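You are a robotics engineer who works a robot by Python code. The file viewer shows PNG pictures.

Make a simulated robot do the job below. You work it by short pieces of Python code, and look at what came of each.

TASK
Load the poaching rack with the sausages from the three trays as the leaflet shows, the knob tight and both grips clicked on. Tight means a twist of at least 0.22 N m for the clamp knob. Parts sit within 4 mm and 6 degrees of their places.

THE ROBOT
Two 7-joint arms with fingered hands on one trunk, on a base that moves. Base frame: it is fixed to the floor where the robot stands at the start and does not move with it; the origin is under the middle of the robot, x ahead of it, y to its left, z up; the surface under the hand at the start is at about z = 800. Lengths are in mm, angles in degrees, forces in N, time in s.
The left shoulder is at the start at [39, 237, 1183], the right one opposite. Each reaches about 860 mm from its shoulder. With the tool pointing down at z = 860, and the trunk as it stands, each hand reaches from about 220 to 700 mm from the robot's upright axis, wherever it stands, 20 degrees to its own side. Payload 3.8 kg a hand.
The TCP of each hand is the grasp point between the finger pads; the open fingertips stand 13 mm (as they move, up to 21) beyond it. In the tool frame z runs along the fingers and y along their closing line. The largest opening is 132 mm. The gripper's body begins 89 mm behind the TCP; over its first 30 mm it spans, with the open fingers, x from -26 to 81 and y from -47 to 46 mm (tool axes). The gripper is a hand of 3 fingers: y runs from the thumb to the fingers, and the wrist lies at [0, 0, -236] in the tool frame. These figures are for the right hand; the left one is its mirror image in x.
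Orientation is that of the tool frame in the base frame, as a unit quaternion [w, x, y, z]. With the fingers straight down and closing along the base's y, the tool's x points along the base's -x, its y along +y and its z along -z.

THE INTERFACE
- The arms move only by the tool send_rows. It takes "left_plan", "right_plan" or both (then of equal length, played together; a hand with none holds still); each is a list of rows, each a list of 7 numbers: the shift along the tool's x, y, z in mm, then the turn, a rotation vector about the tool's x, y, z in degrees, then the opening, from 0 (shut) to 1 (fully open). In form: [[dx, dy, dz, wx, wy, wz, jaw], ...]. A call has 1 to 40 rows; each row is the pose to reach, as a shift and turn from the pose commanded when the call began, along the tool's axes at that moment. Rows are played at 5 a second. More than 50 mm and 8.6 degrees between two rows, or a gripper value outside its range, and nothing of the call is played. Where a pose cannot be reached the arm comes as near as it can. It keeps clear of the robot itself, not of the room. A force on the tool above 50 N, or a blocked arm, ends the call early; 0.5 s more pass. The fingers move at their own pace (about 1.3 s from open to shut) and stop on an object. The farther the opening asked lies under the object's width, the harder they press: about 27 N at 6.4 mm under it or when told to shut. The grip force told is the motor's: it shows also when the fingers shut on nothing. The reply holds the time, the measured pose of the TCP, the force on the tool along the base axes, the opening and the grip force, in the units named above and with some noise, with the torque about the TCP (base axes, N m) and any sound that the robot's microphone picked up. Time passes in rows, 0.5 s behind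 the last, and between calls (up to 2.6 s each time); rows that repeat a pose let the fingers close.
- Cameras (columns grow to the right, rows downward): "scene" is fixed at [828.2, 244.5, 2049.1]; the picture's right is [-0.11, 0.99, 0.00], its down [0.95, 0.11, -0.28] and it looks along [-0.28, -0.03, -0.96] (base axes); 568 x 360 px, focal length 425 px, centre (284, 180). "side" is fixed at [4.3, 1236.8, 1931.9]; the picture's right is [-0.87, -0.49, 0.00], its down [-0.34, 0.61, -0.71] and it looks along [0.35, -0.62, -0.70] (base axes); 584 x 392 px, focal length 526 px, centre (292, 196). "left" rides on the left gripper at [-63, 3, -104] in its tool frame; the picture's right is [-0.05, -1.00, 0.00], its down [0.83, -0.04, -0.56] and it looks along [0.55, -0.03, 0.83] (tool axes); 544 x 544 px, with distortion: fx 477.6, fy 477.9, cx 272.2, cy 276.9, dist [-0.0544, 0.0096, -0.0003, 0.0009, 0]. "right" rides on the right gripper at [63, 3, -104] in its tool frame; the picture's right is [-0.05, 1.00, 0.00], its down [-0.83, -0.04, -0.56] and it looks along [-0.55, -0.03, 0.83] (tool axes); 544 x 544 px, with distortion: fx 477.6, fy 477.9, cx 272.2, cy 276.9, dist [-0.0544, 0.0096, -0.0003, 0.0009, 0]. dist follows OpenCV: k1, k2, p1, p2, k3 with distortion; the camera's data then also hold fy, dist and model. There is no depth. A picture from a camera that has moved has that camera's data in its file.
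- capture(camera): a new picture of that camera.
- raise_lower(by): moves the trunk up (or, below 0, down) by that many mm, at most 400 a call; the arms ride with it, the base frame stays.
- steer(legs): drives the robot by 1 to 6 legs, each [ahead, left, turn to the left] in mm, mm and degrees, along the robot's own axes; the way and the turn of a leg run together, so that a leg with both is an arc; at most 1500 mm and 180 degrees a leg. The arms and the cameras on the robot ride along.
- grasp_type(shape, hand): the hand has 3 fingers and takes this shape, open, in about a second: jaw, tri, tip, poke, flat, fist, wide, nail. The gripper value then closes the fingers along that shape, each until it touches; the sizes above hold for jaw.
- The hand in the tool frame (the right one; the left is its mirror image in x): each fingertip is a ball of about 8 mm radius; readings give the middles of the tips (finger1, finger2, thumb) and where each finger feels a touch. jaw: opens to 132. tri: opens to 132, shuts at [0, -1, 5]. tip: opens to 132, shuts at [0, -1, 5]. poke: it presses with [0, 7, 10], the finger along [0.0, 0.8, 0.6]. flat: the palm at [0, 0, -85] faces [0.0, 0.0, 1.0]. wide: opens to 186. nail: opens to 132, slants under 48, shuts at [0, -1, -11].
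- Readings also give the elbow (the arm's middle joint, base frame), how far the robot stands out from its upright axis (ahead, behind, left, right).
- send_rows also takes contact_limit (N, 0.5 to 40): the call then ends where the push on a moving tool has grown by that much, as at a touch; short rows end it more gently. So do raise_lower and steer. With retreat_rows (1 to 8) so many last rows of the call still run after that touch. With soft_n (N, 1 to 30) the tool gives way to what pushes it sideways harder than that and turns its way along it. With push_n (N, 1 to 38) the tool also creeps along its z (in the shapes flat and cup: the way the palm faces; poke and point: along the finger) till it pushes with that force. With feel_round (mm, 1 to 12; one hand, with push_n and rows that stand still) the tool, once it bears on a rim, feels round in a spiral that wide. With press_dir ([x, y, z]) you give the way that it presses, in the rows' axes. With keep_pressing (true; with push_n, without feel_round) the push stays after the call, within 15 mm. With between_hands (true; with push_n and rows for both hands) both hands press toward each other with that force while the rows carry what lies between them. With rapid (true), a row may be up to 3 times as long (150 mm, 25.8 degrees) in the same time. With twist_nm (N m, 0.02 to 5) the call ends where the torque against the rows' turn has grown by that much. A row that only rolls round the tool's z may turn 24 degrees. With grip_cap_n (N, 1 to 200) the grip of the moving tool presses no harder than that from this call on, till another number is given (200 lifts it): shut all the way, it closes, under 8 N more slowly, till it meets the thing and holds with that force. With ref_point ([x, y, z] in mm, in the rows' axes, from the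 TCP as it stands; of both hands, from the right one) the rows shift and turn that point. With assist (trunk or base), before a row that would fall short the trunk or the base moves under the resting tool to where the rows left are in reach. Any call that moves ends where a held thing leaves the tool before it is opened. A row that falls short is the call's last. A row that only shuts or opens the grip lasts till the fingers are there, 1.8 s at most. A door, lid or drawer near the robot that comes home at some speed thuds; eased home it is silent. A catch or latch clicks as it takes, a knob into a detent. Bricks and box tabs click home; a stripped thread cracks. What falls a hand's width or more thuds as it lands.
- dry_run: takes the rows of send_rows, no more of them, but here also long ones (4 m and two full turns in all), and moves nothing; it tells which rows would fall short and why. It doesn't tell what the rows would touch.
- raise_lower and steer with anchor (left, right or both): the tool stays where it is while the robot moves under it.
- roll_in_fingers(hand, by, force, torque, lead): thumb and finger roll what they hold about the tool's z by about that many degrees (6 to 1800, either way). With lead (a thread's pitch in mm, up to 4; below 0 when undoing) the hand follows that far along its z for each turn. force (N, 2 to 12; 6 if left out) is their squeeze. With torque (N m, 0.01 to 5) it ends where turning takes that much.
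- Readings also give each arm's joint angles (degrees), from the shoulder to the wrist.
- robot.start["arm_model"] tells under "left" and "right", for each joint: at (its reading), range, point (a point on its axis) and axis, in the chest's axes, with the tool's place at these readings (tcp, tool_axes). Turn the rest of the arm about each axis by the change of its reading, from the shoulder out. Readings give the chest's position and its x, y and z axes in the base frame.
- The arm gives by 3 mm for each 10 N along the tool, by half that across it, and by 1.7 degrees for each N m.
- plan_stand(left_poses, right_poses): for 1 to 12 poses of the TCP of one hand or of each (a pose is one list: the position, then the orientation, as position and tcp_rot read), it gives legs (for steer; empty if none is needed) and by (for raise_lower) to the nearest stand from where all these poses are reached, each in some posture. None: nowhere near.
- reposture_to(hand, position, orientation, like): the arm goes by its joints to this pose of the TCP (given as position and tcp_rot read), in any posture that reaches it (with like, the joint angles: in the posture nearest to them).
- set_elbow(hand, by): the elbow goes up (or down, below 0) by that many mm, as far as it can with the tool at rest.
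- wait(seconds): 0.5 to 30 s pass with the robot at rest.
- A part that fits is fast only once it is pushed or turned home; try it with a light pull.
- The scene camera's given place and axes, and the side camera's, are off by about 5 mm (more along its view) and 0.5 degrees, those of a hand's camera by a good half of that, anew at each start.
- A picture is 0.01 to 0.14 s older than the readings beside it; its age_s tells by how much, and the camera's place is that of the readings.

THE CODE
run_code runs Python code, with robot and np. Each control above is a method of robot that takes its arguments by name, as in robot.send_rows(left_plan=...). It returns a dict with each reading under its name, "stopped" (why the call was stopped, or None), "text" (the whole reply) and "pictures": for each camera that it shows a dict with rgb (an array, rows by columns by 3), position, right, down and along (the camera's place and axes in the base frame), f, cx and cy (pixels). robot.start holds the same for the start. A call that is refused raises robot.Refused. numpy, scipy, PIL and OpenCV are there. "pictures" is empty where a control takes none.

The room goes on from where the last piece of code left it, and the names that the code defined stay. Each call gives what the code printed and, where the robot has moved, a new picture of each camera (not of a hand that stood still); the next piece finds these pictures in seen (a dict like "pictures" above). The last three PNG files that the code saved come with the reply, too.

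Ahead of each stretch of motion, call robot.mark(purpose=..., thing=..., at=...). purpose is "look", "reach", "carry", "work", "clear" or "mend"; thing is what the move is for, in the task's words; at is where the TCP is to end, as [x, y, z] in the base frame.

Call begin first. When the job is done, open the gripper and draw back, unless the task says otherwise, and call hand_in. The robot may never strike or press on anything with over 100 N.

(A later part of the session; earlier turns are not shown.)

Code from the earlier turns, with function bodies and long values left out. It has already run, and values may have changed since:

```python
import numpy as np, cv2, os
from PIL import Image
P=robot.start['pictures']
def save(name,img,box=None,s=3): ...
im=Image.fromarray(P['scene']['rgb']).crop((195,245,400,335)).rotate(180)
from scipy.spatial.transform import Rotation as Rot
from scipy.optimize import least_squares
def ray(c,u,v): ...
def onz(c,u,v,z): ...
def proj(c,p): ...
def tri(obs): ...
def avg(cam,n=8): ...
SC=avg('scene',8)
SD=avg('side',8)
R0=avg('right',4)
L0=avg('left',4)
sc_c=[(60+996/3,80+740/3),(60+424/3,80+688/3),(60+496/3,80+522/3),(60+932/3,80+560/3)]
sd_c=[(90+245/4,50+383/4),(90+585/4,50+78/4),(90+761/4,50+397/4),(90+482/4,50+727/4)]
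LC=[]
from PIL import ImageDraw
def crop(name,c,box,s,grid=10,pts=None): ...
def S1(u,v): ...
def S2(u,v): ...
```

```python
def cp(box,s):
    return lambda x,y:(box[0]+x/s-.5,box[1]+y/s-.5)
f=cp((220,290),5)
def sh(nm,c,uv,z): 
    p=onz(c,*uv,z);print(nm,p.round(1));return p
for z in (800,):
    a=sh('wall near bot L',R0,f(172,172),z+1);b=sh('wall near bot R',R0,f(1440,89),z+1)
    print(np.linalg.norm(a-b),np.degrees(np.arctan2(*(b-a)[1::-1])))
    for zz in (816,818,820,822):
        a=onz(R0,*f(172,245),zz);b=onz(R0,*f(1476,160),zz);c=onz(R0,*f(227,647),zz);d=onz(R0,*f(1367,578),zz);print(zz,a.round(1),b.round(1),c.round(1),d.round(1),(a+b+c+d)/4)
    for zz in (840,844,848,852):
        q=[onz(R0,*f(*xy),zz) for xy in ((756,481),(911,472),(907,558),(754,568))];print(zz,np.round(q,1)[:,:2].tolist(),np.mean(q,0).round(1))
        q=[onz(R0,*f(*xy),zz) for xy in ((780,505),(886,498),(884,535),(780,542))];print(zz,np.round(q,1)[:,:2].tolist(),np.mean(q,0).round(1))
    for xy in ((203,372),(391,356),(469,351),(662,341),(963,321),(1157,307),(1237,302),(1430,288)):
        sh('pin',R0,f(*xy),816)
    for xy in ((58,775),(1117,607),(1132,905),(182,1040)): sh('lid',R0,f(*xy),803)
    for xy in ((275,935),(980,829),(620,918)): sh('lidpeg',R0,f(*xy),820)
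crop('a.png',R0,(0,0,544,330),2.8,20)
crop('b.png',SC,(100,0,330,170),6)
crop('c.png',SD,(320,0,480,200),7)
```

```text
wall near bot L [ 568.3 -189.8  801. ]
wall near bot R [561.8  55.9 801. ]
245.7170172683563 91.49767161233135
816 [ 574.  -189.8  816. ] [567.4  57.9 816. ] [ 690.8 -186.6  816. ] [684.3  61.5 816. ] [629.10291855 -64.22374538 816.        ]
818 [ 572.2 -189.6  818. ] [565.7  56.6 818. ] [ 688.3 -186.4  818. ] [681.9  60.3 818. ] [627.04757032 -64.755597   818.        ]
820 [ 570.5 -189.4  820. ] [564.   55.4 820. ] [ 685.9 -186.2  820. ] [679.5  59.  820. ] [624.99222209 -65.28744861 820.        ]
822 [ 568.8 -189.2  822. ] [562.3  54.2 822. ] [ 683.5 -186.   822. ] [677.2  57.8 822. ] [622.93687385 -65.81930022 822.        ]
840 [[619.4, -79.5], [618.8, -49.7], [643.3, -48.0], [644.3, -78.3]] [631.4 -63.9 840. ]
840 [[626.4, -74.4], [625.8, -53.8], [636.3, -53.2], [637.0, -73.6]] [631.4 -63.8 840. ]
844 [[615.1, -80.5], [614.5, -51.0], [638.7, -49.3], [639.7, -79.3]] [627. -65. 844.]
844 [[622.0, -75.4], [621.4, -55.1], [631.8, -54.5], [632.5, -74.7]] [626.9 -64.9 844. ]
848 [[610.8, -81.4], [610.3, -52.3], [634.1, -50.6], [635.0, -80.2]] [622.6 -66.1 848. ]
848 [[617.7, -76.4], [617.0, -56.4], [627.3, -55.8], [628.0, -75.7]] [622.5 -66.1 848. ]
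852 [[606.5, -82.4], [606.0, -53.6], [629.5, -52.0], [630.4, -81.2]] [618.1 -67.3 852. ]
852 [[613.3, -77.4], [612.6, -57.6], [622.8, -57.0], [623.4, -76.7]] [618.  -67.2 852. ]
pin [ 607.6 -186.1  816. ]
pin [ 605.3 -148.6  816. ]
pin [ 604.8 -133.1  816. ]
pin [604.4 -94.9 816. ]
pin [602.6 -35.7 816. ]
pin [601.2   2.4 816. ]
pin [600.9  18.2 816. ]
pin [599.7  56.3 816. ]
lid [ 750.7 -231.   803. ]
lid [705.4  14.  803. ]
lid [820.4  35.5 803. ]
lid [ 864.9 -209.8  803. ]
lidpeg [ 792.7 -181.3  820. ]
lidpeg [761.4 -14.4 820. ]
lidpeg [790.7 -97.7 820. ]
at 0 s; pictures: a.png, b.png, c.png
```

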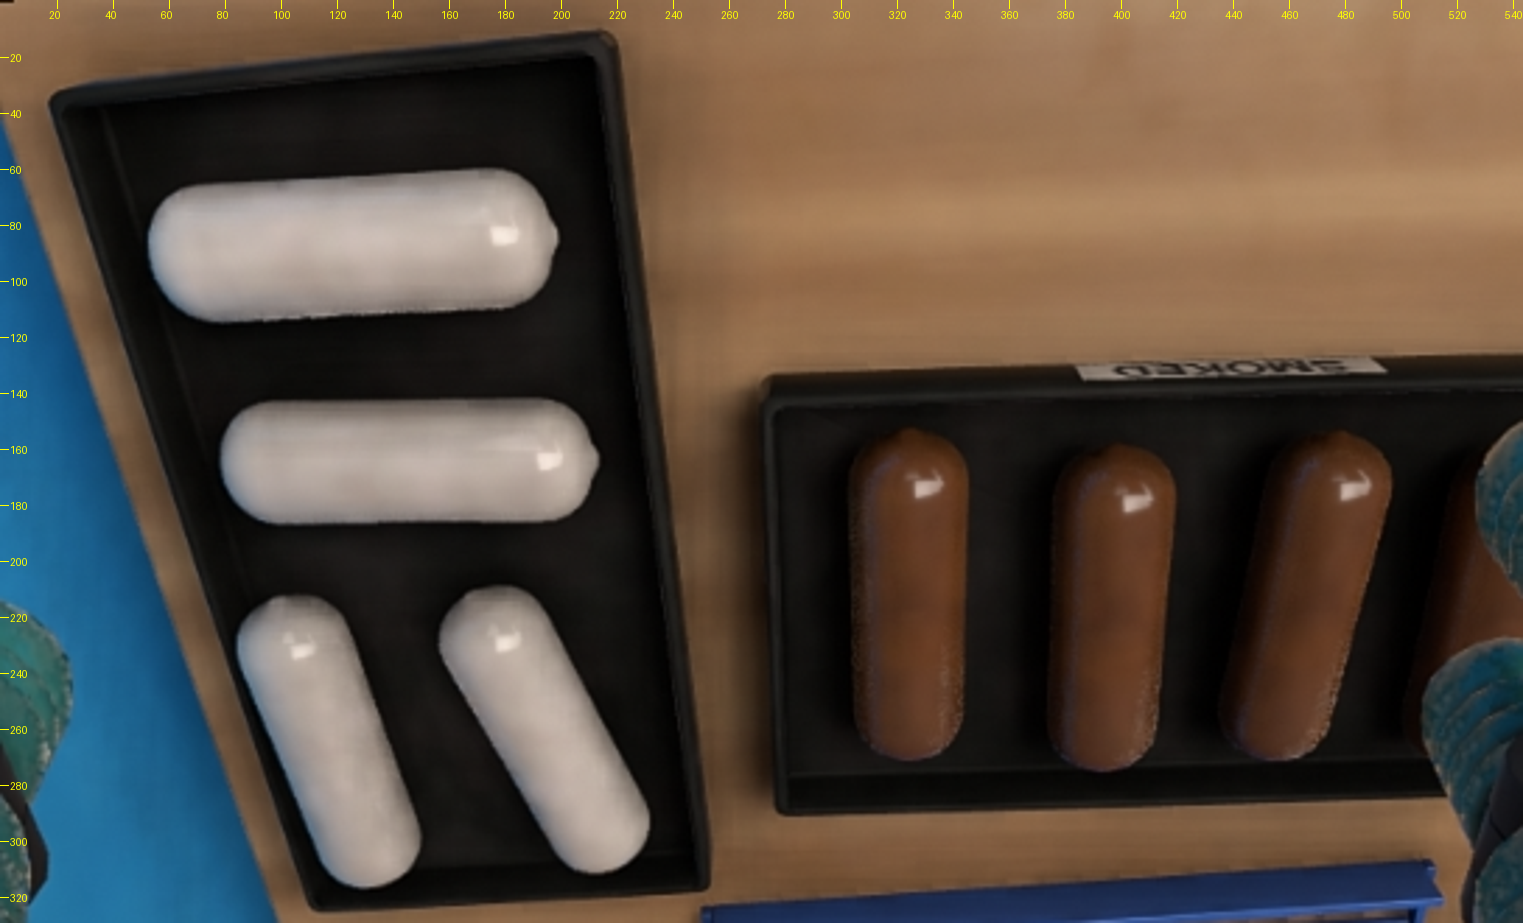

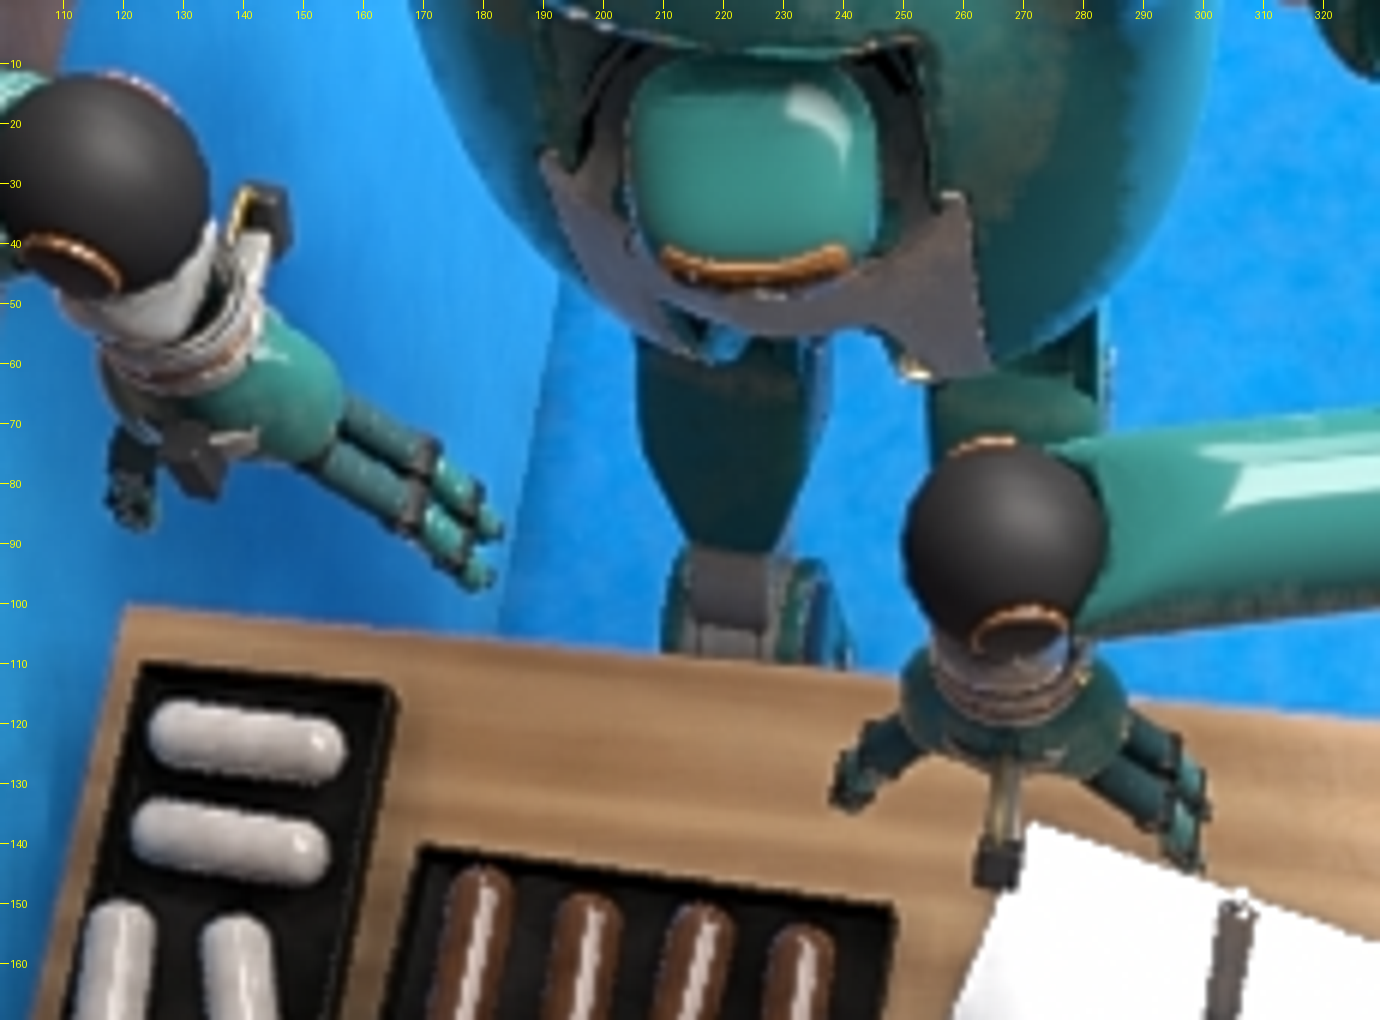

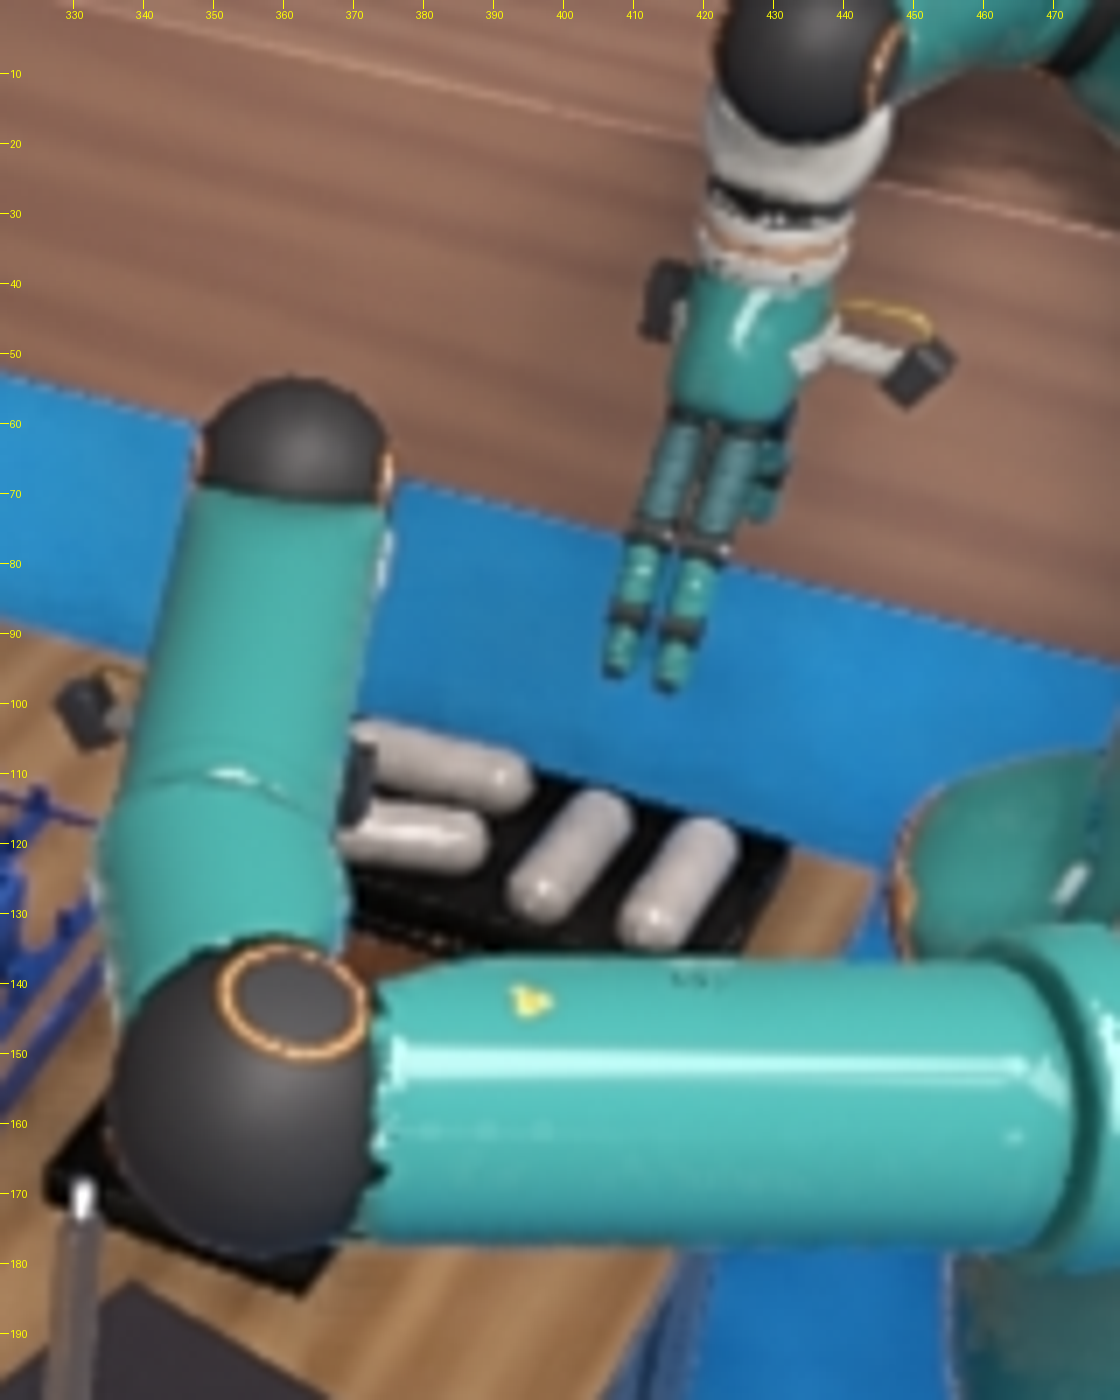

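```python
crop('a.png',L0,(0,0,544,300),2.8,20)
crop('b.png',SC,(60,90,300,335),6)
crop('c.png',SD,(260,150,400,270),10)
def Q(R): 
    q=Rot.from_matrix(R).as_quat(); return [float(q[3]),float(q[0]),float(q[1]),float(q[2])]
def RQ(q): return Rot.from_quat([q[1],q[2],q[3],q[0]]).as_matrix()
def Rz(a): return Rot.from_euler('z',a,degrees=True).as_matrix()
def ori(yaw,ty=0,tx=0):
    # yaw: heading of tool y minus 90 ; ty: turn about tool y ; tx: turn about tool x
    return Rz(yaw)@np.diag([-1.,1,-1])@Rot.from_euler('y',ty,degrees=True).as_matrix()@Rot.from_euler('x',tx,degrees=True).as_matrix()
def pose(p,R): return [float(x) for x in p]+Q(R)
for uv in ((122,101),(283,117),(514,137),(72,320)): print(onz(SC,*uv,800).round())
print('L edge',onz(L0,280,284,800))
p,e=tri([(SC,132,78),(SD,414,42)]);print('box',RQ(robot.start['right_tcp_rot']).T@(p-robot.start['right_position']),e)
p,e=tri([(SC,144,35),(SD,450,53)]);print('cam',RQ(robot.start['right_tcp_rot']).T@(p-robot.start['right_position']),e)
print(ori(0,-45)[:,2],ori(90,-45)[:,2])
def ps(**k):
    try:
        r=robot.plan_stand(**k); print({a:b for a,b in r.items() if a in('legs','by')} if isinstance(r,dict) else r, r.get('text','')[:300])
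    except Exception as e: print('ERR',e)
ps(right_poses=[pose((625,-65,835),ori(91.5,-40))])
ps(right_poses=[pose((625,-65,835),ori(1.5,-40))])
ps(right_poses=[pose((790,-97,815),ori(10,0))])
ps(right_poses=[pose((790,-97,815),ori(10,-40))])
ps(left_poses=[pose((740,665,835),ori(-12,-40))])
```

```text
[ 265. -348.  800.]
[261. 176. 800.]
[245. 907. 800.]
[ 941. -338.  800.]
L edge [255.76527672 142.8676109  800.        ]
box [ -45.30215493    5.6536937  -125.78400348] [0.6323785034479545, 0.6323785034480601]
cam [  65.67357783   11.68974637 -126.13020354] [3.4690139400914815, 3.4690139400913123]
[ 0.70710678  0.         -0.70710678] [ 1.57009246e-16  7.07106781e-01 -7.07106781e-01]
{'legs': [[75.0, 0.0, 0.0]], 'by': -100.0} legs: [[75.0, 0.0, 0.0]]
by: -100.0
{'legs': [], 'by': 0.0} legs: []
by: 0.0
{'legs': [[150.0, 75.0, 0.0], [0.0, 0.0, 15.0]], 'by': -100.0} legs: [[150.0, 75.0, 0.0], [0.0, 0.0, 15.0]]
by: -100.0
{'legs': [[75.0, 0.0, 0.0]], 'by': -100.0} legs: [[75.0, 0.0, 0.0]]
by: -100.0
{'legs': [[150.0, 150.0, 0.0]], 'by': -100.0} legs: [[150.0, 150.0, 0.0]]
by: -100.0
at 0 s; pictures: scene, side, a.png, b.png, c.png
```

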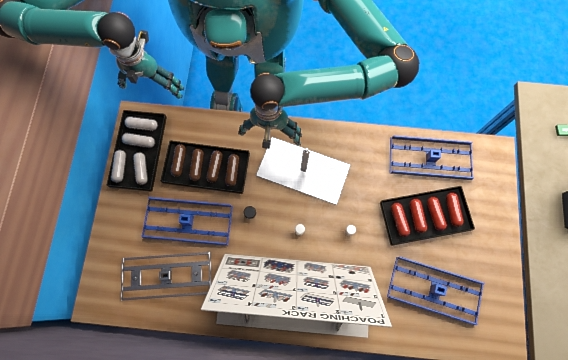

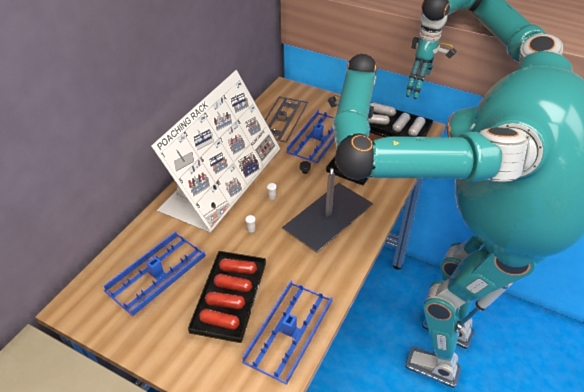

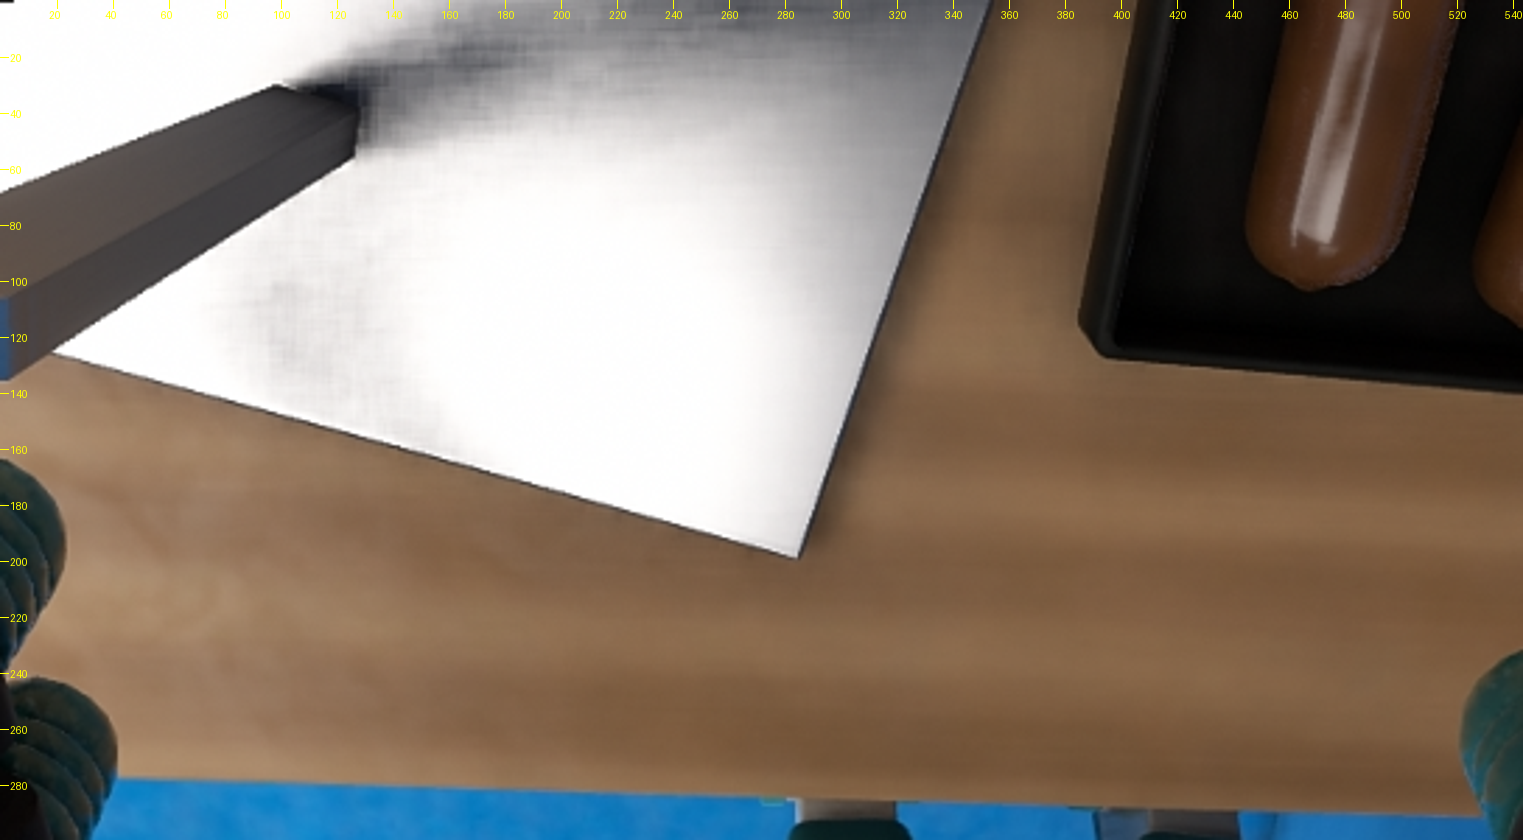

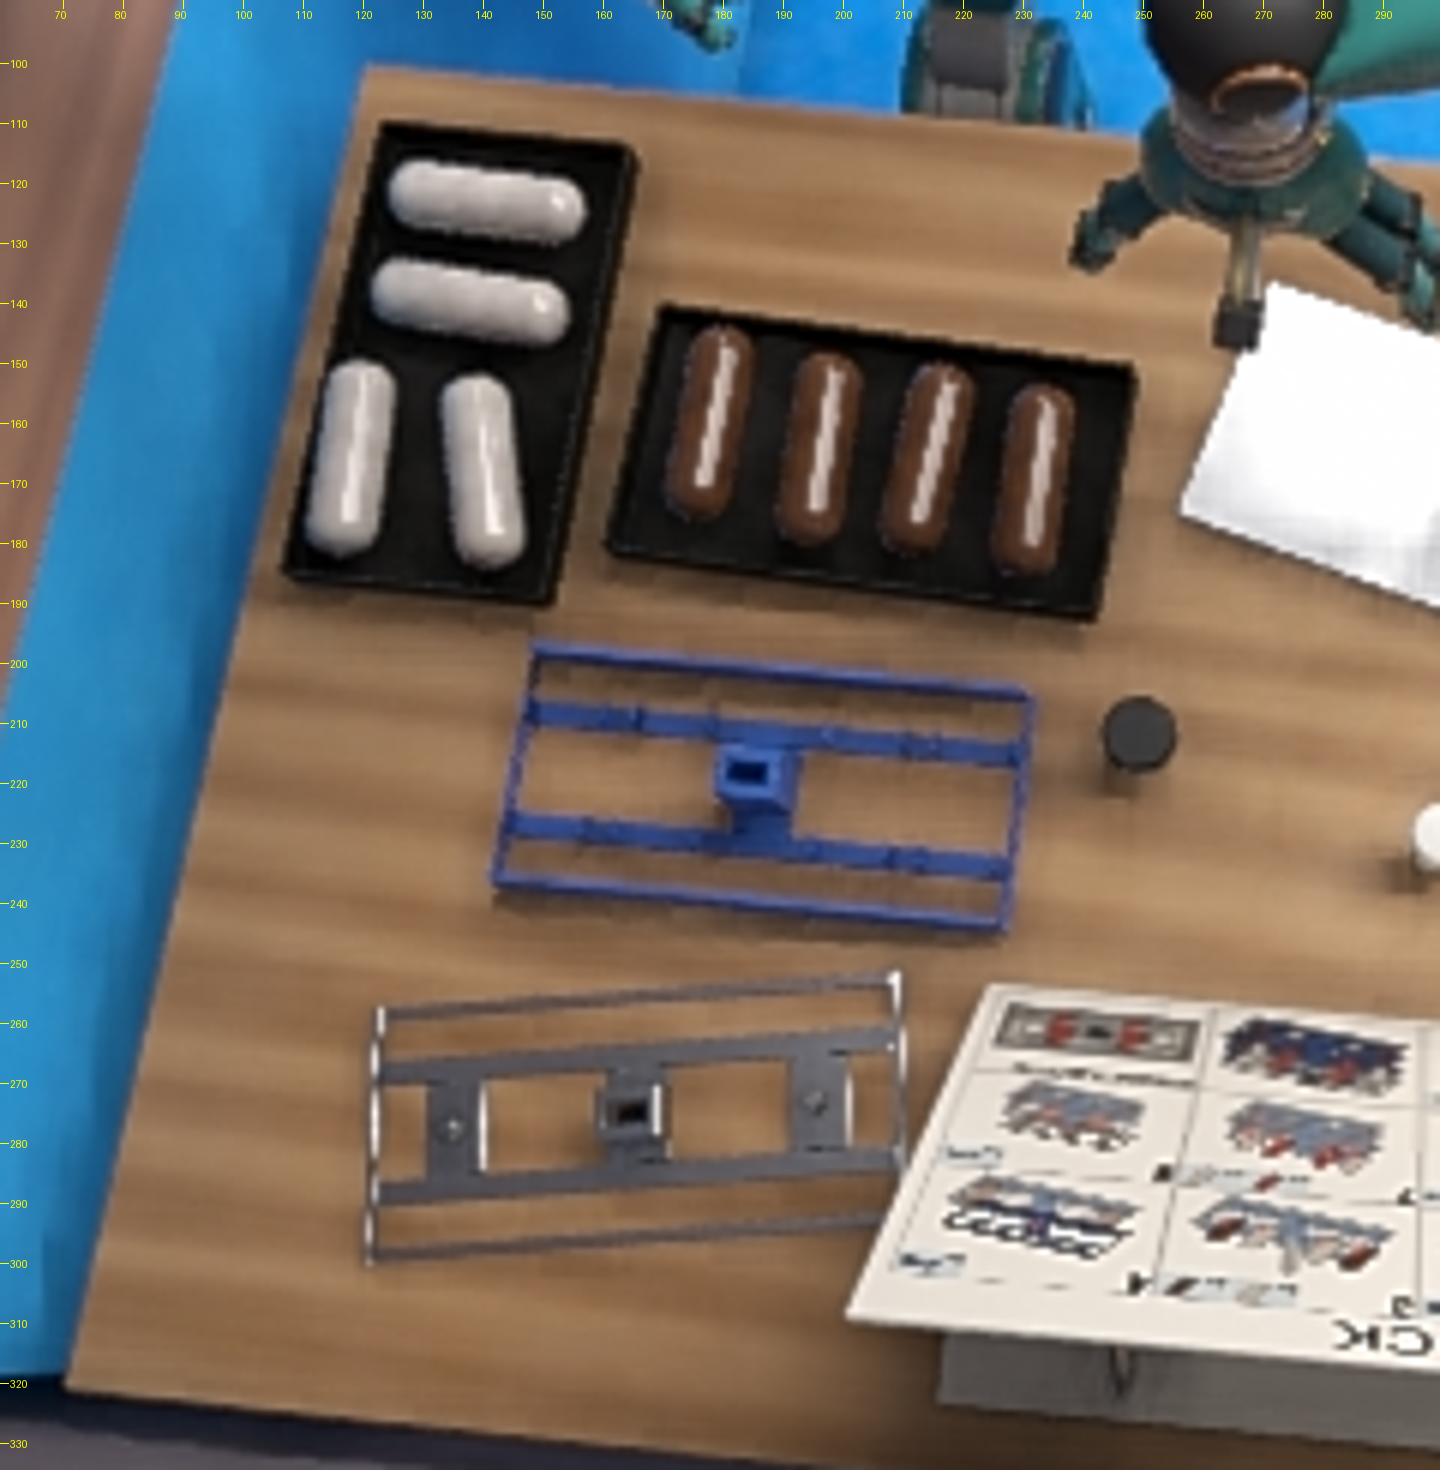

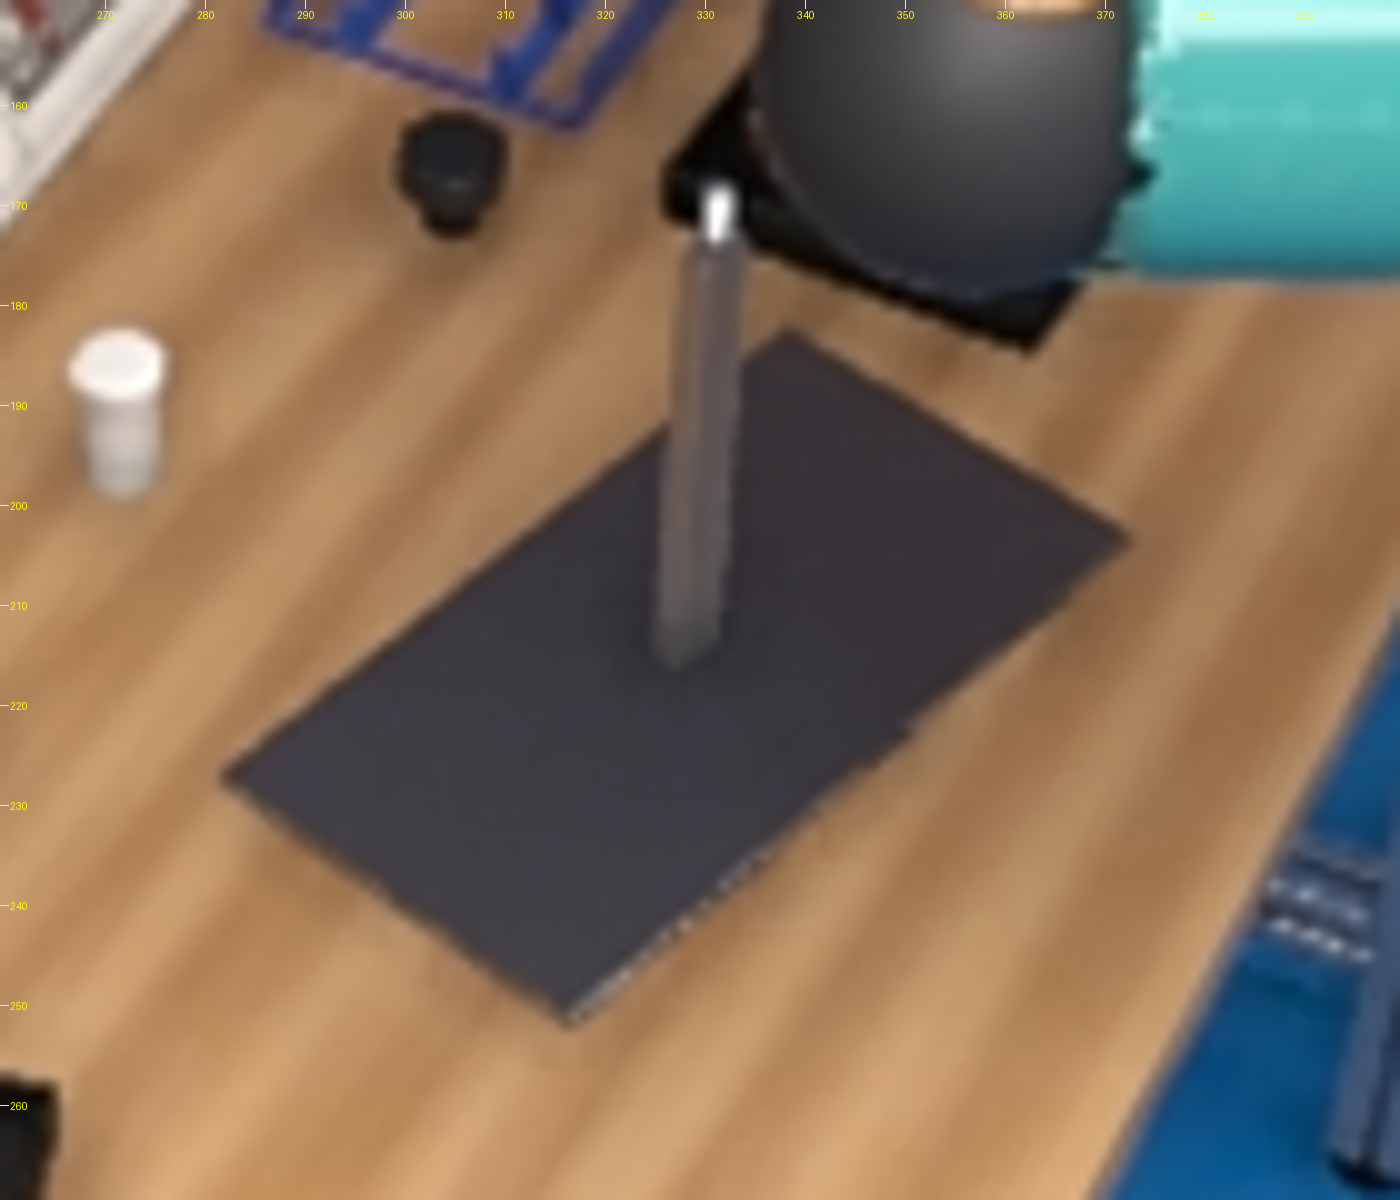

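```python
def adj(c,d):
    c=dict(c); M=np.array([c['right'],c['down'],c['along']],float).T
    U,_,Vt=np.linalg.svd(M);M=U@Vt
    c['position']=np.array(c['position'],float)+M@d[:3]
    M=M@Rot.from_rotvec(np.radians(d[3:6])).as_matrix()
    c['right'],c['down'],c['along']=M.T; return c
fL=cp((0,0),2.8); fR=cp((0,0),2.8); fR5=cp((220,290),5); fS=cp((60,90),6); fD=cp((260,150),10); f1=cp((60,80),3); f2=cp((90,50),4); fD7=cp((320,0),7); fS6=cp((100,0),6); fS7=cp((375,125),7); fD10=cp((230,260),10)
obs={
'pNR':[('L',fL(799,557)),('S',fS(1270,283)),('D',fD(1131,540))],
'pFR':[('S',fS(1181,513)),('D',fD(790,328))],
'pFL':[('S',f1(830,373)),('D',fD(220,776))],
'pNL':[('S',f1(871,254)),('D',fD(569,1025))],
'btNL':[('L',fL(1101,356)),('S',fS(1137,367))],
'btNR':[('R',fR(763,398)),('S',fS(661,305))],
'btFR':[('R',fR(779,814)),('S',fS(605,546))],
'wt1':[('R',fR(48,102)),('S',fS(380,122))],
'wt2':[('R',fR(619,42)),('S',fS(635,146))],
'wt3':[('R',fR(709,889)),('S',fS(551,603))],
'wt4':[('R',fR(311,910)),('S',fS(281,573))],
'lid1':[('R',fR5(60,777)),('S',fS(381,1014)),('D',f2(868,206))],
'lid2':[('R',fR5(1115,610)),('S',fS(896,977)),('D',f2(781,369))],
'lid4':[('R',fR5(182,1036)),('S',fS(369,1257)),('D',f2(758,188))],
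'hubC':[('R',fR5(832,520)),('S',fS(747,772)),('D',f2(912,303))],
'hubL':[('R',fR5(620,918)),('S',fS(630,1112)),('D',f2(767,256))],
'tNR':[('S',fS(367,65)),('D',fD7(875,873))],
'tFR':[('S',fS(66,1388)),('R',(171,525)),('D',f2(757,108))],
'hubA':[('S',fS7(427,199)),('D',fD10(595,598))],
'hubB':[('S',fS7(463,1153)),('D',f2(257,850))],
'g1':[('S',f1(720,448)),('D',fD(118,365))],
'g2':[('S',f1(873,449)),('D',f2(642,675))],
'knob':[('S',fS(1140,734)),('D',fD(452,150))],
'post':[('S',f1(741,207)),('D',fD(720,192))],
'f1':[('S',fS6(487,523)),('D',fD7(672,670))],
'f2':[('S',fS6(477,575)),('D',fD7(620,658))],
}
cams={'S':SC,'D':SD,'R':R0,'L':L0}; cn=list(cams); names=list(obs)
X0=np.array([tri([(cams[k],*uv) for k,uv in obs[n]])[0] for n in names])
Rr=RQ(robot.start['right_tcp_rot']);pr=np.array(robot.start['right_position'])
ft=[pr+Rr@np.array(t) for t in robot.start['right_fingertips']]
def res(x):
    D=x[:24].reshape(4,6);X=dict(zip(names,x[25:].reshape(-1,3)));zt=x[24];r=[]
    C={k:adj(cams[k],D[i]) for i,k in enumerate(cn)}
    for n in names:
        for k,uv in obs[n]: r+=list((proj(C[k],X[n])[0]-uv)/(0.4 if k in'SD' else 0.8))
    for i,k in enumerate(cn):
        s=(5,5,8,.5,.5,.5) if k in 'SD' else (2,2,3,.3,.3,.3); r+=list(D[i]/s)
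    r+=[(zt-800)/3]
    for n in('tNR','tFR'): r+=[(X[n][2]-zt)/.3]
    for n in('lid1','lid2','lid4'): r+=[(X[n][2]-zt-3)/1]
    for n in('pNR','pFR','pFL','pNL'): r+=[(X[n][2]-zt-3)/1.5,(X[n][2]-X['pNR'][2])/.3]
    for n in('hubA','hubB','hubC'): r+=[(X[n][2]-zt-46)/2,(X[n][2]-X['hubC'][2])/.3]
    for n in('btNL','btNR','btFR','wt1','wt2','wt3','wt4'): r+=[(X[n][2]-X['wt1'][2])/.5]
    r+=[(X['g1'][2]-X['g2'][2])/.3]
    r+=list((X['f1']-ft[0])/3)+list((X['f2']-ft[1])/3)
    return np.array(r)
s=least_squares(res,np.r_[np.zeros(24),800,X0.ravel()],loss='soft_l1')
D=s.x[:24].reshape(4,6);print(D.round(2),s.x[24],np.sqrt(np.mean(s.fun**2)))
XX=dict(zip(names,s.x[25:].reshape(-1,3)))
for n in names: print(n,XX[n].round(1))
CAL={'scene':D[0],'side':D[1],'right':D[2],'left':D[3]}
SCa=adj(SC,D[0]);SDa=adj(SD,D[1]);R0a=adj(R0,D[2]);L0a=adj(L0,D[3])
pc=np.mean([XX[n] for n in('pNR','pFR','pFL','pNL')],0);d=XX['pNL']-XX['pNR']+XX['pFL']-XX['pFR'];print(pc,np.degrees(np.arctan2(d[1],d[0])),np.linalg.norm(d)/2)
```

```text
[[-3.76 -1.61  5.3   0.04  0.08 -0.18]
 [-0.61  3.74 -0.8   0.01  0.22  0.27]
 [-0.82  1.37  1.15 -0.11 -0.11 -0.09]
 [-0.94 -0.25  0.59  0.01 -0.09 -0.08]] 800.0041324101036 0.5249955851213735
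pNR [332.  145.6 803.5]
pFR [461.4 114.2 803.5]
pFL [523.4 364.  803.5]
pNL [393.8 396.1 803.5]
btNL [391.3  83.1 819. ]
btNR [ 386.  -163.8  818.9]
btFR [ 518.5 -166.1  819.2]
wt1 [ 303.9 -329.   819. ]
wt2 [ 300.7 -192.6  819. ]
wt3 [ 548.5 -189.9  818.9]
wt4 [ 550.1 -324.1  819.1]
lid1 [ 756.1 -232.6  802.9]
lid2 [709.7  12.2 802.6]
lid4 [ 866.5 -212.2  803.1]
hubC [627.1 -67.5 846.2]
hubL [788.6 -99.2 823. ]
tNR [ 263.4 -352.1  800. ]
tFR [ 940.3 -340.   800. ]
hubA [342.6 642.9 846.1]
hubB [736.8 663.7 846.1]
g1 [616.8 263.  842.4]
g2 [601.2 407.2 842.5]
knob [582.1 113.1 828.2]
post [427.  255.6 987. ]
f1 [ 322.2  -86.  1055.9]
f2 [ 345.8  -86.3 1054.2]
[427.64283298 255.00505655 803.48020543] 76.09598369363871 257.6954620550706
at 0 s; pictures: none, as the robot has not moved
```

```python
from scipy.spatial.transform import Slerp
ST=dict(robot.start)
def upd(r):
    for k,v in r.items():
        if k not in('pictures',): ST[k]=v
    return r
def cur(h): return np.array(ST[h+'_position'],float),RQ(np.array(ST[h+'_tcp_rot'])/np.linalg.norm(ST[h+'_tcp_rot']))
def torows(p0,R0_,seq):
    return [[*map(float,R0_.T@(np.array(p)-p0)),*map(float,np.degrees(Rot.from_matrix(R0_.T@R).as_rotvec())),float(np.clip(j,0,1))] for p,R,j in seq]
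def dry(**k):
    kw={}
    for h,seq in k.items(): kw[h+'_plan']=torows(*cur(h),seq)
    try: r=robot.dry_run(**kw); return r
    except Exception as e: return {'text':'REFUSED '+str(e)}
PC=np.array([427.5,255.,0]); YAW=-13.9
U=Rz(YAW)@np.array([0,1.,0]); V=Rz(YAW)@np.array([1.,0,0]); Z=np.array([0,0,1.])
for by in (150,230):
    b=np.array([0,by,0.])
    lp=(np.array([430,520,1080])-b+np.array([0,by-150,0]),ori(80,0),1)
    seq=[(np.array([560,-65,1000]),ori(1.5,-40),1),(PC+1040*Z-b,ori(YAW,-40),1),(PC+940*Z-b,ori(YAW,-40),1),(PC+838*Z-b,ori(YAW,-40),1)]
    r=dry(right=seq,left=[lp]*4); print(by,r['text'],[k for k in r])
# sizes
f=fR
for nm,a,b,c,d in [('W1',(148,256),(558,237),(350,175),(357,314)),('W2',(220,462),(599,459),(410,400),(410,522)),('B1',(911,428),(908,760),(849,590),(968,590))]:
    A=[onz(R0a,*f(*q),818) for q in (a,b,c,d)];print(nm,np.round(A,1)[:,:2].tolist(),np.linalg.norm(A[0]-A[1]),np.linalg.norm(A[2]-A[3]))
for q in ((277,85),(358,113),(355,155)): print(onz(L0a,*fL(*q),803.5).round(1))
for z in (965,970,975): print([onz(L0a,*fL(*q),z).round(1) for q in ((9,298),(10,378))])
```

```text
150 every row is in reach
left fingertips at the last pose, as now bent (base frame): [[359.0, 394.0, 1077.0], [355.0, 371.0, 1077.0], [504.0, 357.0, 1078.0]]
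right fingertips at the last pose, as now bent (base frame): [[440.0, 178.0, 826.0], [457.0, 174.0, 841.0], [412.0, 32.0, 834.0]] ['stopped', 'text', 'every row is in reach', 'left fingertips at the last pose, as now bent (base frame)', 'right fingertips at the last pose, as now bent (base frame)', 'pictures']
230 every row is in reach
left fingertips at the last pose, as now bent (base frame): [[359.0, 394.0, 1077.0], [355.0, 371.0, 1077.0], [504.0, 357.0, 1078.0]]
right fingertips at the last pose, as now bent (base frame): [[440.0, 98.0, 826.0], [457.0, 94.0, 841.0], [412.0, -48.0, 834.0]] ['stopped', 'text', 'every row is in reach', 'left fingertips at the last pose, as now bent (base frame)', 'right fingertips at the last pose, as now bent (base frame)', 'pictures']
W1 [[340.6, -315.7], [342.9, -212.2], [325.3, -260.6], [358.3, -266.0]] 103.52673986199822 33.404052009882534
W2 [[395.0, -311.9], [400.4, -208.8], [381.3, -256.7], [415.4, -263.4]] 103.2447162575806 34.73774637303743
B1 [[396.3, -125.2], [501.5, -125.4], [442.9, -142.5], [444.6, -108.7]] 105.23472106984467 33.85621921566384
[435.3 263.7 803.5]
[430.4 246.9 803.5]
[421.9 248.4 803.5]
[array([432. , 244.2, 965. ]), array([422.8, 246.4, 965. ])]
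[array([433.3, 241.5, 970. ]), array([424.5, 243.6, 970. ])]
[array([434.7, 238.8, 975. ]), array([426.2, 240.7, 975. ])]
at 0 s; pictures: scene, side
```

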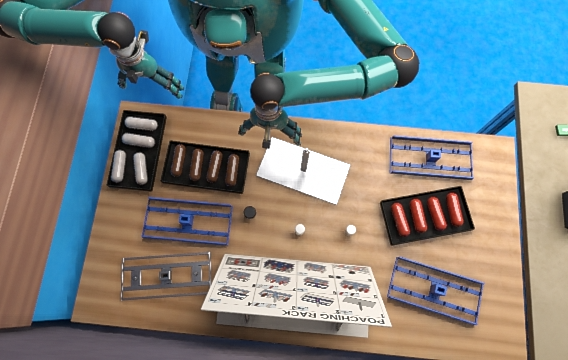

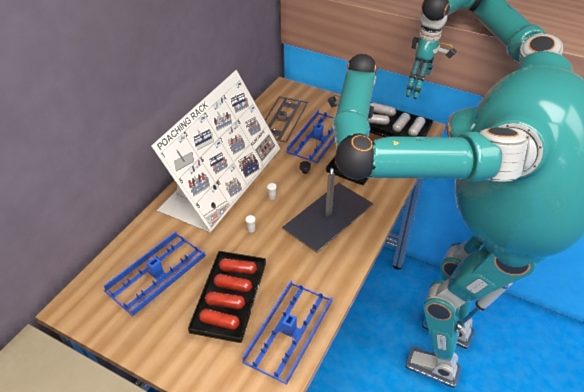

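```python
def path(h,wps,T=0.5,start=None):
    p0,R0_=cur(h) if start is None else start[:2]
    j0=JAW[h]; dt=0.02
    Pn=[p0];Qn=[Rot.from_matrix(R0_).as_quat()];Jn=[j0]
    for w in wps:
        p,R,j=w[:3]; v=w[3] if len(w)>3 else 220.
        p=np.array(p,float); j=j0 if j is None else j
        ang=np.degrees(Rot.from_matrix(R0_.T@R).magnitude())
        t=max(np.linalg.norm(p-p0)/v,ang/40.,abs(j-j0)/110.,0.02)
        n=int(np.ceil(t/dt)); s=np.arange(1,n+1)/n
        sl=Slerp([0,1],Rot.from_matrix([R0_,R]))(s).as_quat()
        for i in range(n):
            q=sl[i]*(1 if sl[i]@Qn[-1]>0 else -1)
            Pn.append(p0+(p-p0)*s[i]);Qn.append(q);Jn.append(j0+(j-j0)*s[i])
        p0,R0_,j0=p,R,j
    A=np.c_[Pn,Qn,Jn]; k=max(1,int(T/dt))
    A=np.r_[np.repeat(A[:1],k,0),A,np.repeat(A[-1:],k,0)]
    A=np.stack([np.convolve(A[:,i],np.ones(k)/k,'valid') for i in range(8)],1)[1:]
    n=int(np.ceil(len(A)/10)); idx=np.linspace(0,len(A)-1,n+1)[1:]
    A=np.stack([np.interp(idx,np.arange(len(A)),A[:,i]) for i in range(8)],1)
    return [(a[:3],Rot.from_quat(a[3:7]).as_matrix(),a[7]/132.) for a in A]
JAW={'left':132.,'right':132.}
LOG=[]
def show(r,hs=('left','right')):
    print('t',r.get('clock'),'stopped:',r.get('stopped'))
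    for h in hs:
        if h+'_position' in r: print(h,r[h+'_position'],'F',r[h+'_contact_force'],'M',r[h+'_moment'],'w',r[h+'_width'],'g',r[h+'_gripper_force'],'q',np.round(r[h+'_joint angles']).tolist())
    known=('position','tcp_rot','contact_force','moment','width','gripper_force','shape','fingertips','joint angles','elbow')
    for k,v in r.items():
        if k in('pictures','text','clock','stopped','trunk travel left (down, up)','stands out','chest axes','chest position','robot x, y, heading') or any(k==h+'_'+x for h in('left','right') for x in known): continue
        print('  ',k,':',v)
def go(T=0.5,check=True,hold=0,delay=None,**k):
    hs=[h for h in('left','right') if h in k]
    seqs={h:path(h,k.pop(h),T) for h in hs}
    if delay:
        for h,n in delay.items(): seqs[h]=[(*cur(h),JAW[h]/132.)]*n+seqs[h]
    n=max(len(s) for s in seqs.values())+hold
    for h in hs: seqs[h]+= [seqs[h][-1]]*(n-len(seqs[h]))
    if check:
        st=int(np.ceil(n/40)); d=dry(**{h:seqs[h][::-1][::st][::-1] for h in hs})
        if 'every row is in reach' not in d['text']:
            print('NOT RUN:',d['text']); return None
    m=int(np.ceil(n/40)); base={h:cur(h) for h in hs}
    for ch in np.array_split(np.arange(n),m):
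        kw={h+'_plan':torows(*base[h],[seqs[h][i] for i in ch]) for h in hs}
        r=upd(robot.send_rows(**kw,**k))
        for h in hs: base[h]=seqs[h][ch[-1]][:2]; JAW[h]=seqs[h][ch[-1]][2]*132
        if r['stopped']: break
    print('rows',n); show(r,hs); return r
def snap(cam,n=3,tag=''):
    ims=[];cs=[]
    for i in range(n):
        r=robot.capture(camera=cam); c=r['pictures'][cam]; ims.append(c['rgb'].astype(float)); cs.append(c)
    c=dict(c); c['rgb']=np.clip(np.mean(ims,0),0,255).astype(np.uint8)
    for k in('position','right','down','along'): c[k]=np.mean([x[k] for x in cs],0)
    c['name']=cam;c['tag']=tag; LOG.append(c); return c
def cal(c): return adj(c,CAL[c['name']])
for c,n in((SC,'scene'),(SD,'side'),(R0,'right'),(L0,'left')): c['name']=n
hubC=np.array([627,-67.5,0.]); RC=ori(1.5,-45)
for by in (225,):
    b=np.array([0,by,0.]); lp=(PC+230*U+1050*Z-b,ori(YAW+90,35),0.5)
    seq=[(hubC+835*Z,RC,1),(np.array([560,-65,1000]),RC,1),(PC+1040*Z-b,ori(YAW,-45),1),(PC+940*Z-b,ori(YAW,-45),1),(PC+838*Z-b,ori(YAW,-45),1)]
    r=dry(right=seq,left=[lp]*5); print(by,r['text'][:400])
pre=hubC+830*Z-RC[:,2]*75
robot.mark(purpose='reach',thing='first blue tier',at=pre.tolist())
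r=go(right=[(pre+np.array([-40,-10,50]),RC,75),(pre,RC,70,150)],left=[(np.array([425,175,1050]),ori(20,5),110),(PC+230*U+1055*Z-b,ori(YAW+90,35),70)])
R1=snap('right');L1=snap('left')
```

```text
225 every row is in reach
left fingertips at the last pose, as now bent (base frame): [[413.0, 278.0, 1041.0], [408.0, 258.0, 1054.0], [555.0, 233.0, 1048.0]]
right fingertips at the last pose, as now bent (base frame): [[441.0, 103.0, 825.0], [457.0, 99.0, 842.0], [412.0, -43.0, 834.0]]
rows 14
t 2.7 stopped: stopped in row 6 (right hand): the arm was blocked (forearm on something outside); the commanded pose is now the measured one
left [425.1, 176.5, 1048.6] F [-0.1, -0.4, 0.7] M [-0.03, 0.02, 0.0] w 69.1 g 14.5 q [93.0, 64.0, -60.0, 106.0, -75.0, 100.0, -6.0]
right [441.5, -125.0, 1002.0] F [0.0, 0.5, 0.2] M [0.0, 0.01, 0.0] w 45.6 g 21.1 q [90.0, 59.0, -64.0, 127.0, 72.0, -91.0, -4.0]
   left joints allow a turn about the tool's z of : [170.0, -180.0]
   right joints allow a turn about the tool's z of : [180.0, -170.0]
   the right forearm leant on something, up to 68 N : 
   hardest press of base, trunk or arm so far : 64 N
   stops so far : 1
   stopped in row 6 (right hand) : the arm was blocked (forearm on something outside); the commanded pose is now the measured one
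at 3 s; hardest press of base, trunk or arm so far: 64 N; pictures: scene, right, left, side
```

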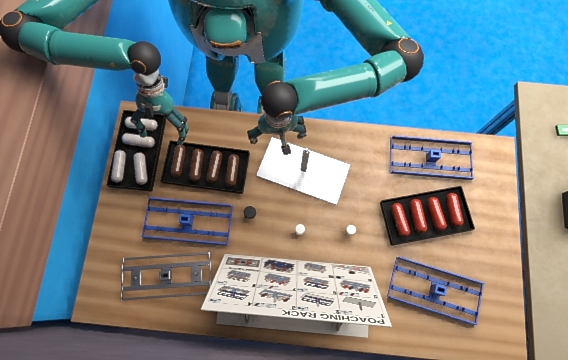

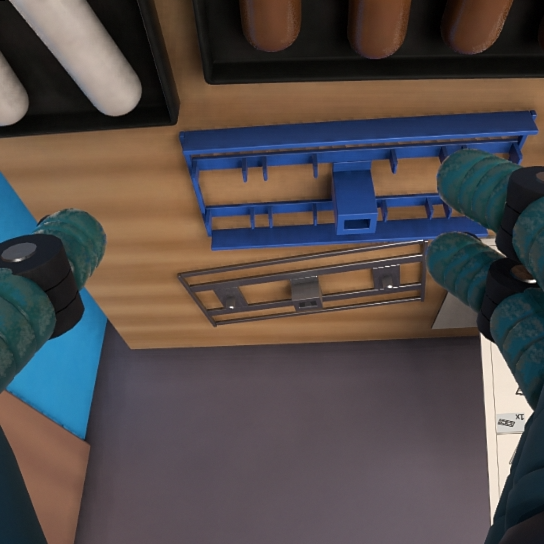

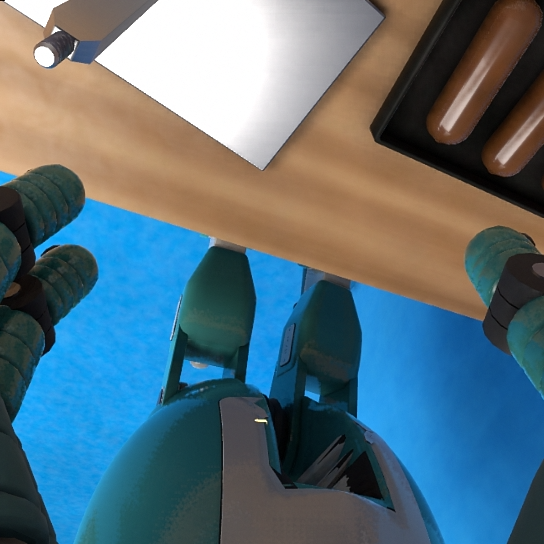

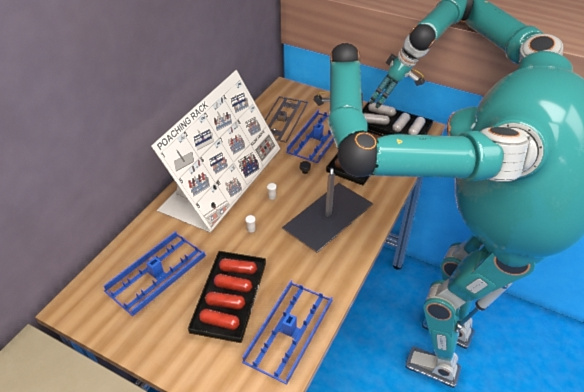

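```python
print(r['text'])
rr=robot.capture(camera='scene'); print(rr['text'])
for uv in ((98,2),(80,70),(60,150),(22,318)): print('S z0',onz(SCa,*uv,0).round())
R1a=cal(R1)
for uv in ((5,392),(89,444),(75,540)): print('R z0',onz(R1a,*uv,0).round())
for uv in ((283,45),(400,73),(580,115),(283,0)): print('D z0',onz(SDa,*uv,0).round())
S_=snap('scene');D_=snap('side')
crop('a.png',S_,(0,0,200,360),4,20);crop('b.png',D_,(260,0,584,160),4.5,20)
```

```text
clock: 2.7
left_position: [425.1, 176.5, 1048.6]
left_tcp_rot: [-0.045, -0.17, 0.984, -0.014]
left_contact_force: [-0.1, -0.4, 0.7]
left_moment: [-0.03, 0.02, 0.0]
left_width: 69.1
left_gripper_force: 14.5
left_shape: jaw
left_fingertips: [[-12.5, 44.0, 7.3], [11.5, 44.0, 7.1], [-0.1, -39.9, 5.7]]
left_joint angles: [92.9, 64.2, -60.2, 106.2, -74.6, 99.5, -5.7]
left_elbow: [288.8, 437.7, 1227.4]
right_position: [441.5, -125.0, 1002.0]
right_tcp_rot: [0.203, -0.005, 0.979, -0.002]
right_contact_force: [0.0, 0.5, 0.2]
right_moment: [0.0, 0.01, 0.0]
right_width: 45.6
right_gripper_force: 21.1
right_shape: jaw
right_fingertips: [[11.5, 31.9, 5.0], [-11.7, 31.5, 4.8], [-0.8, -26.9, 2.3]]
right_joint angles: [89.9, 59.1, -64.4, 127.1, 72.3, -91.4, -3.9]
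right_elbow: [302.8, -420.6, 1203.5]
left joints allow a turn about the tool's z of: [170.0, -180.0]
right joints allow a turn about the tool's z of: [180.0, -170.0]
the right forearm leant on something, up to 68 N
trunk travel left (down, up): [-467.0, 14.0]
robot x, y, heading: [-1.4, 1.3, -0.1]
stands out: [519.0, 280.0, 504.0, 483.0]
chest position: [-5.0, -0.0, 1172.2]
chest axes: [[0.9819, 0.0, -0.1896], [0.0, 1.0, 0.0], [0.1896, 0.0, 0.9819]]
hardest press of base, trunk or arm so far: 64 N
stops so far: 1
stopped in row 6 (right hand): the arm was blocked (forearm on something outside); the commanded pose is now the measured one
taken
S z0 [ -687. -1000.     0.]
S z0 [-249. -992.   -0.]
S z0 [ 212. -979.   -0.]
S z0 [1029. -936.    0.]
R z0 [ 3321. -2023.     0.]
R z0 [ 4734. -1971.     0.]
R z0 [17106. -7084.     0.]
D z0 [ 1790. -1847.     0.]
D z0 [  892. -1898.     0.]
D z0 [ -261. -1975.     0.]
D z0 [ 2171. -2515.     0.]
at 3 s; hardest press of base, trunk or arm so far: 64 N; pictures: a.png, b.png
```

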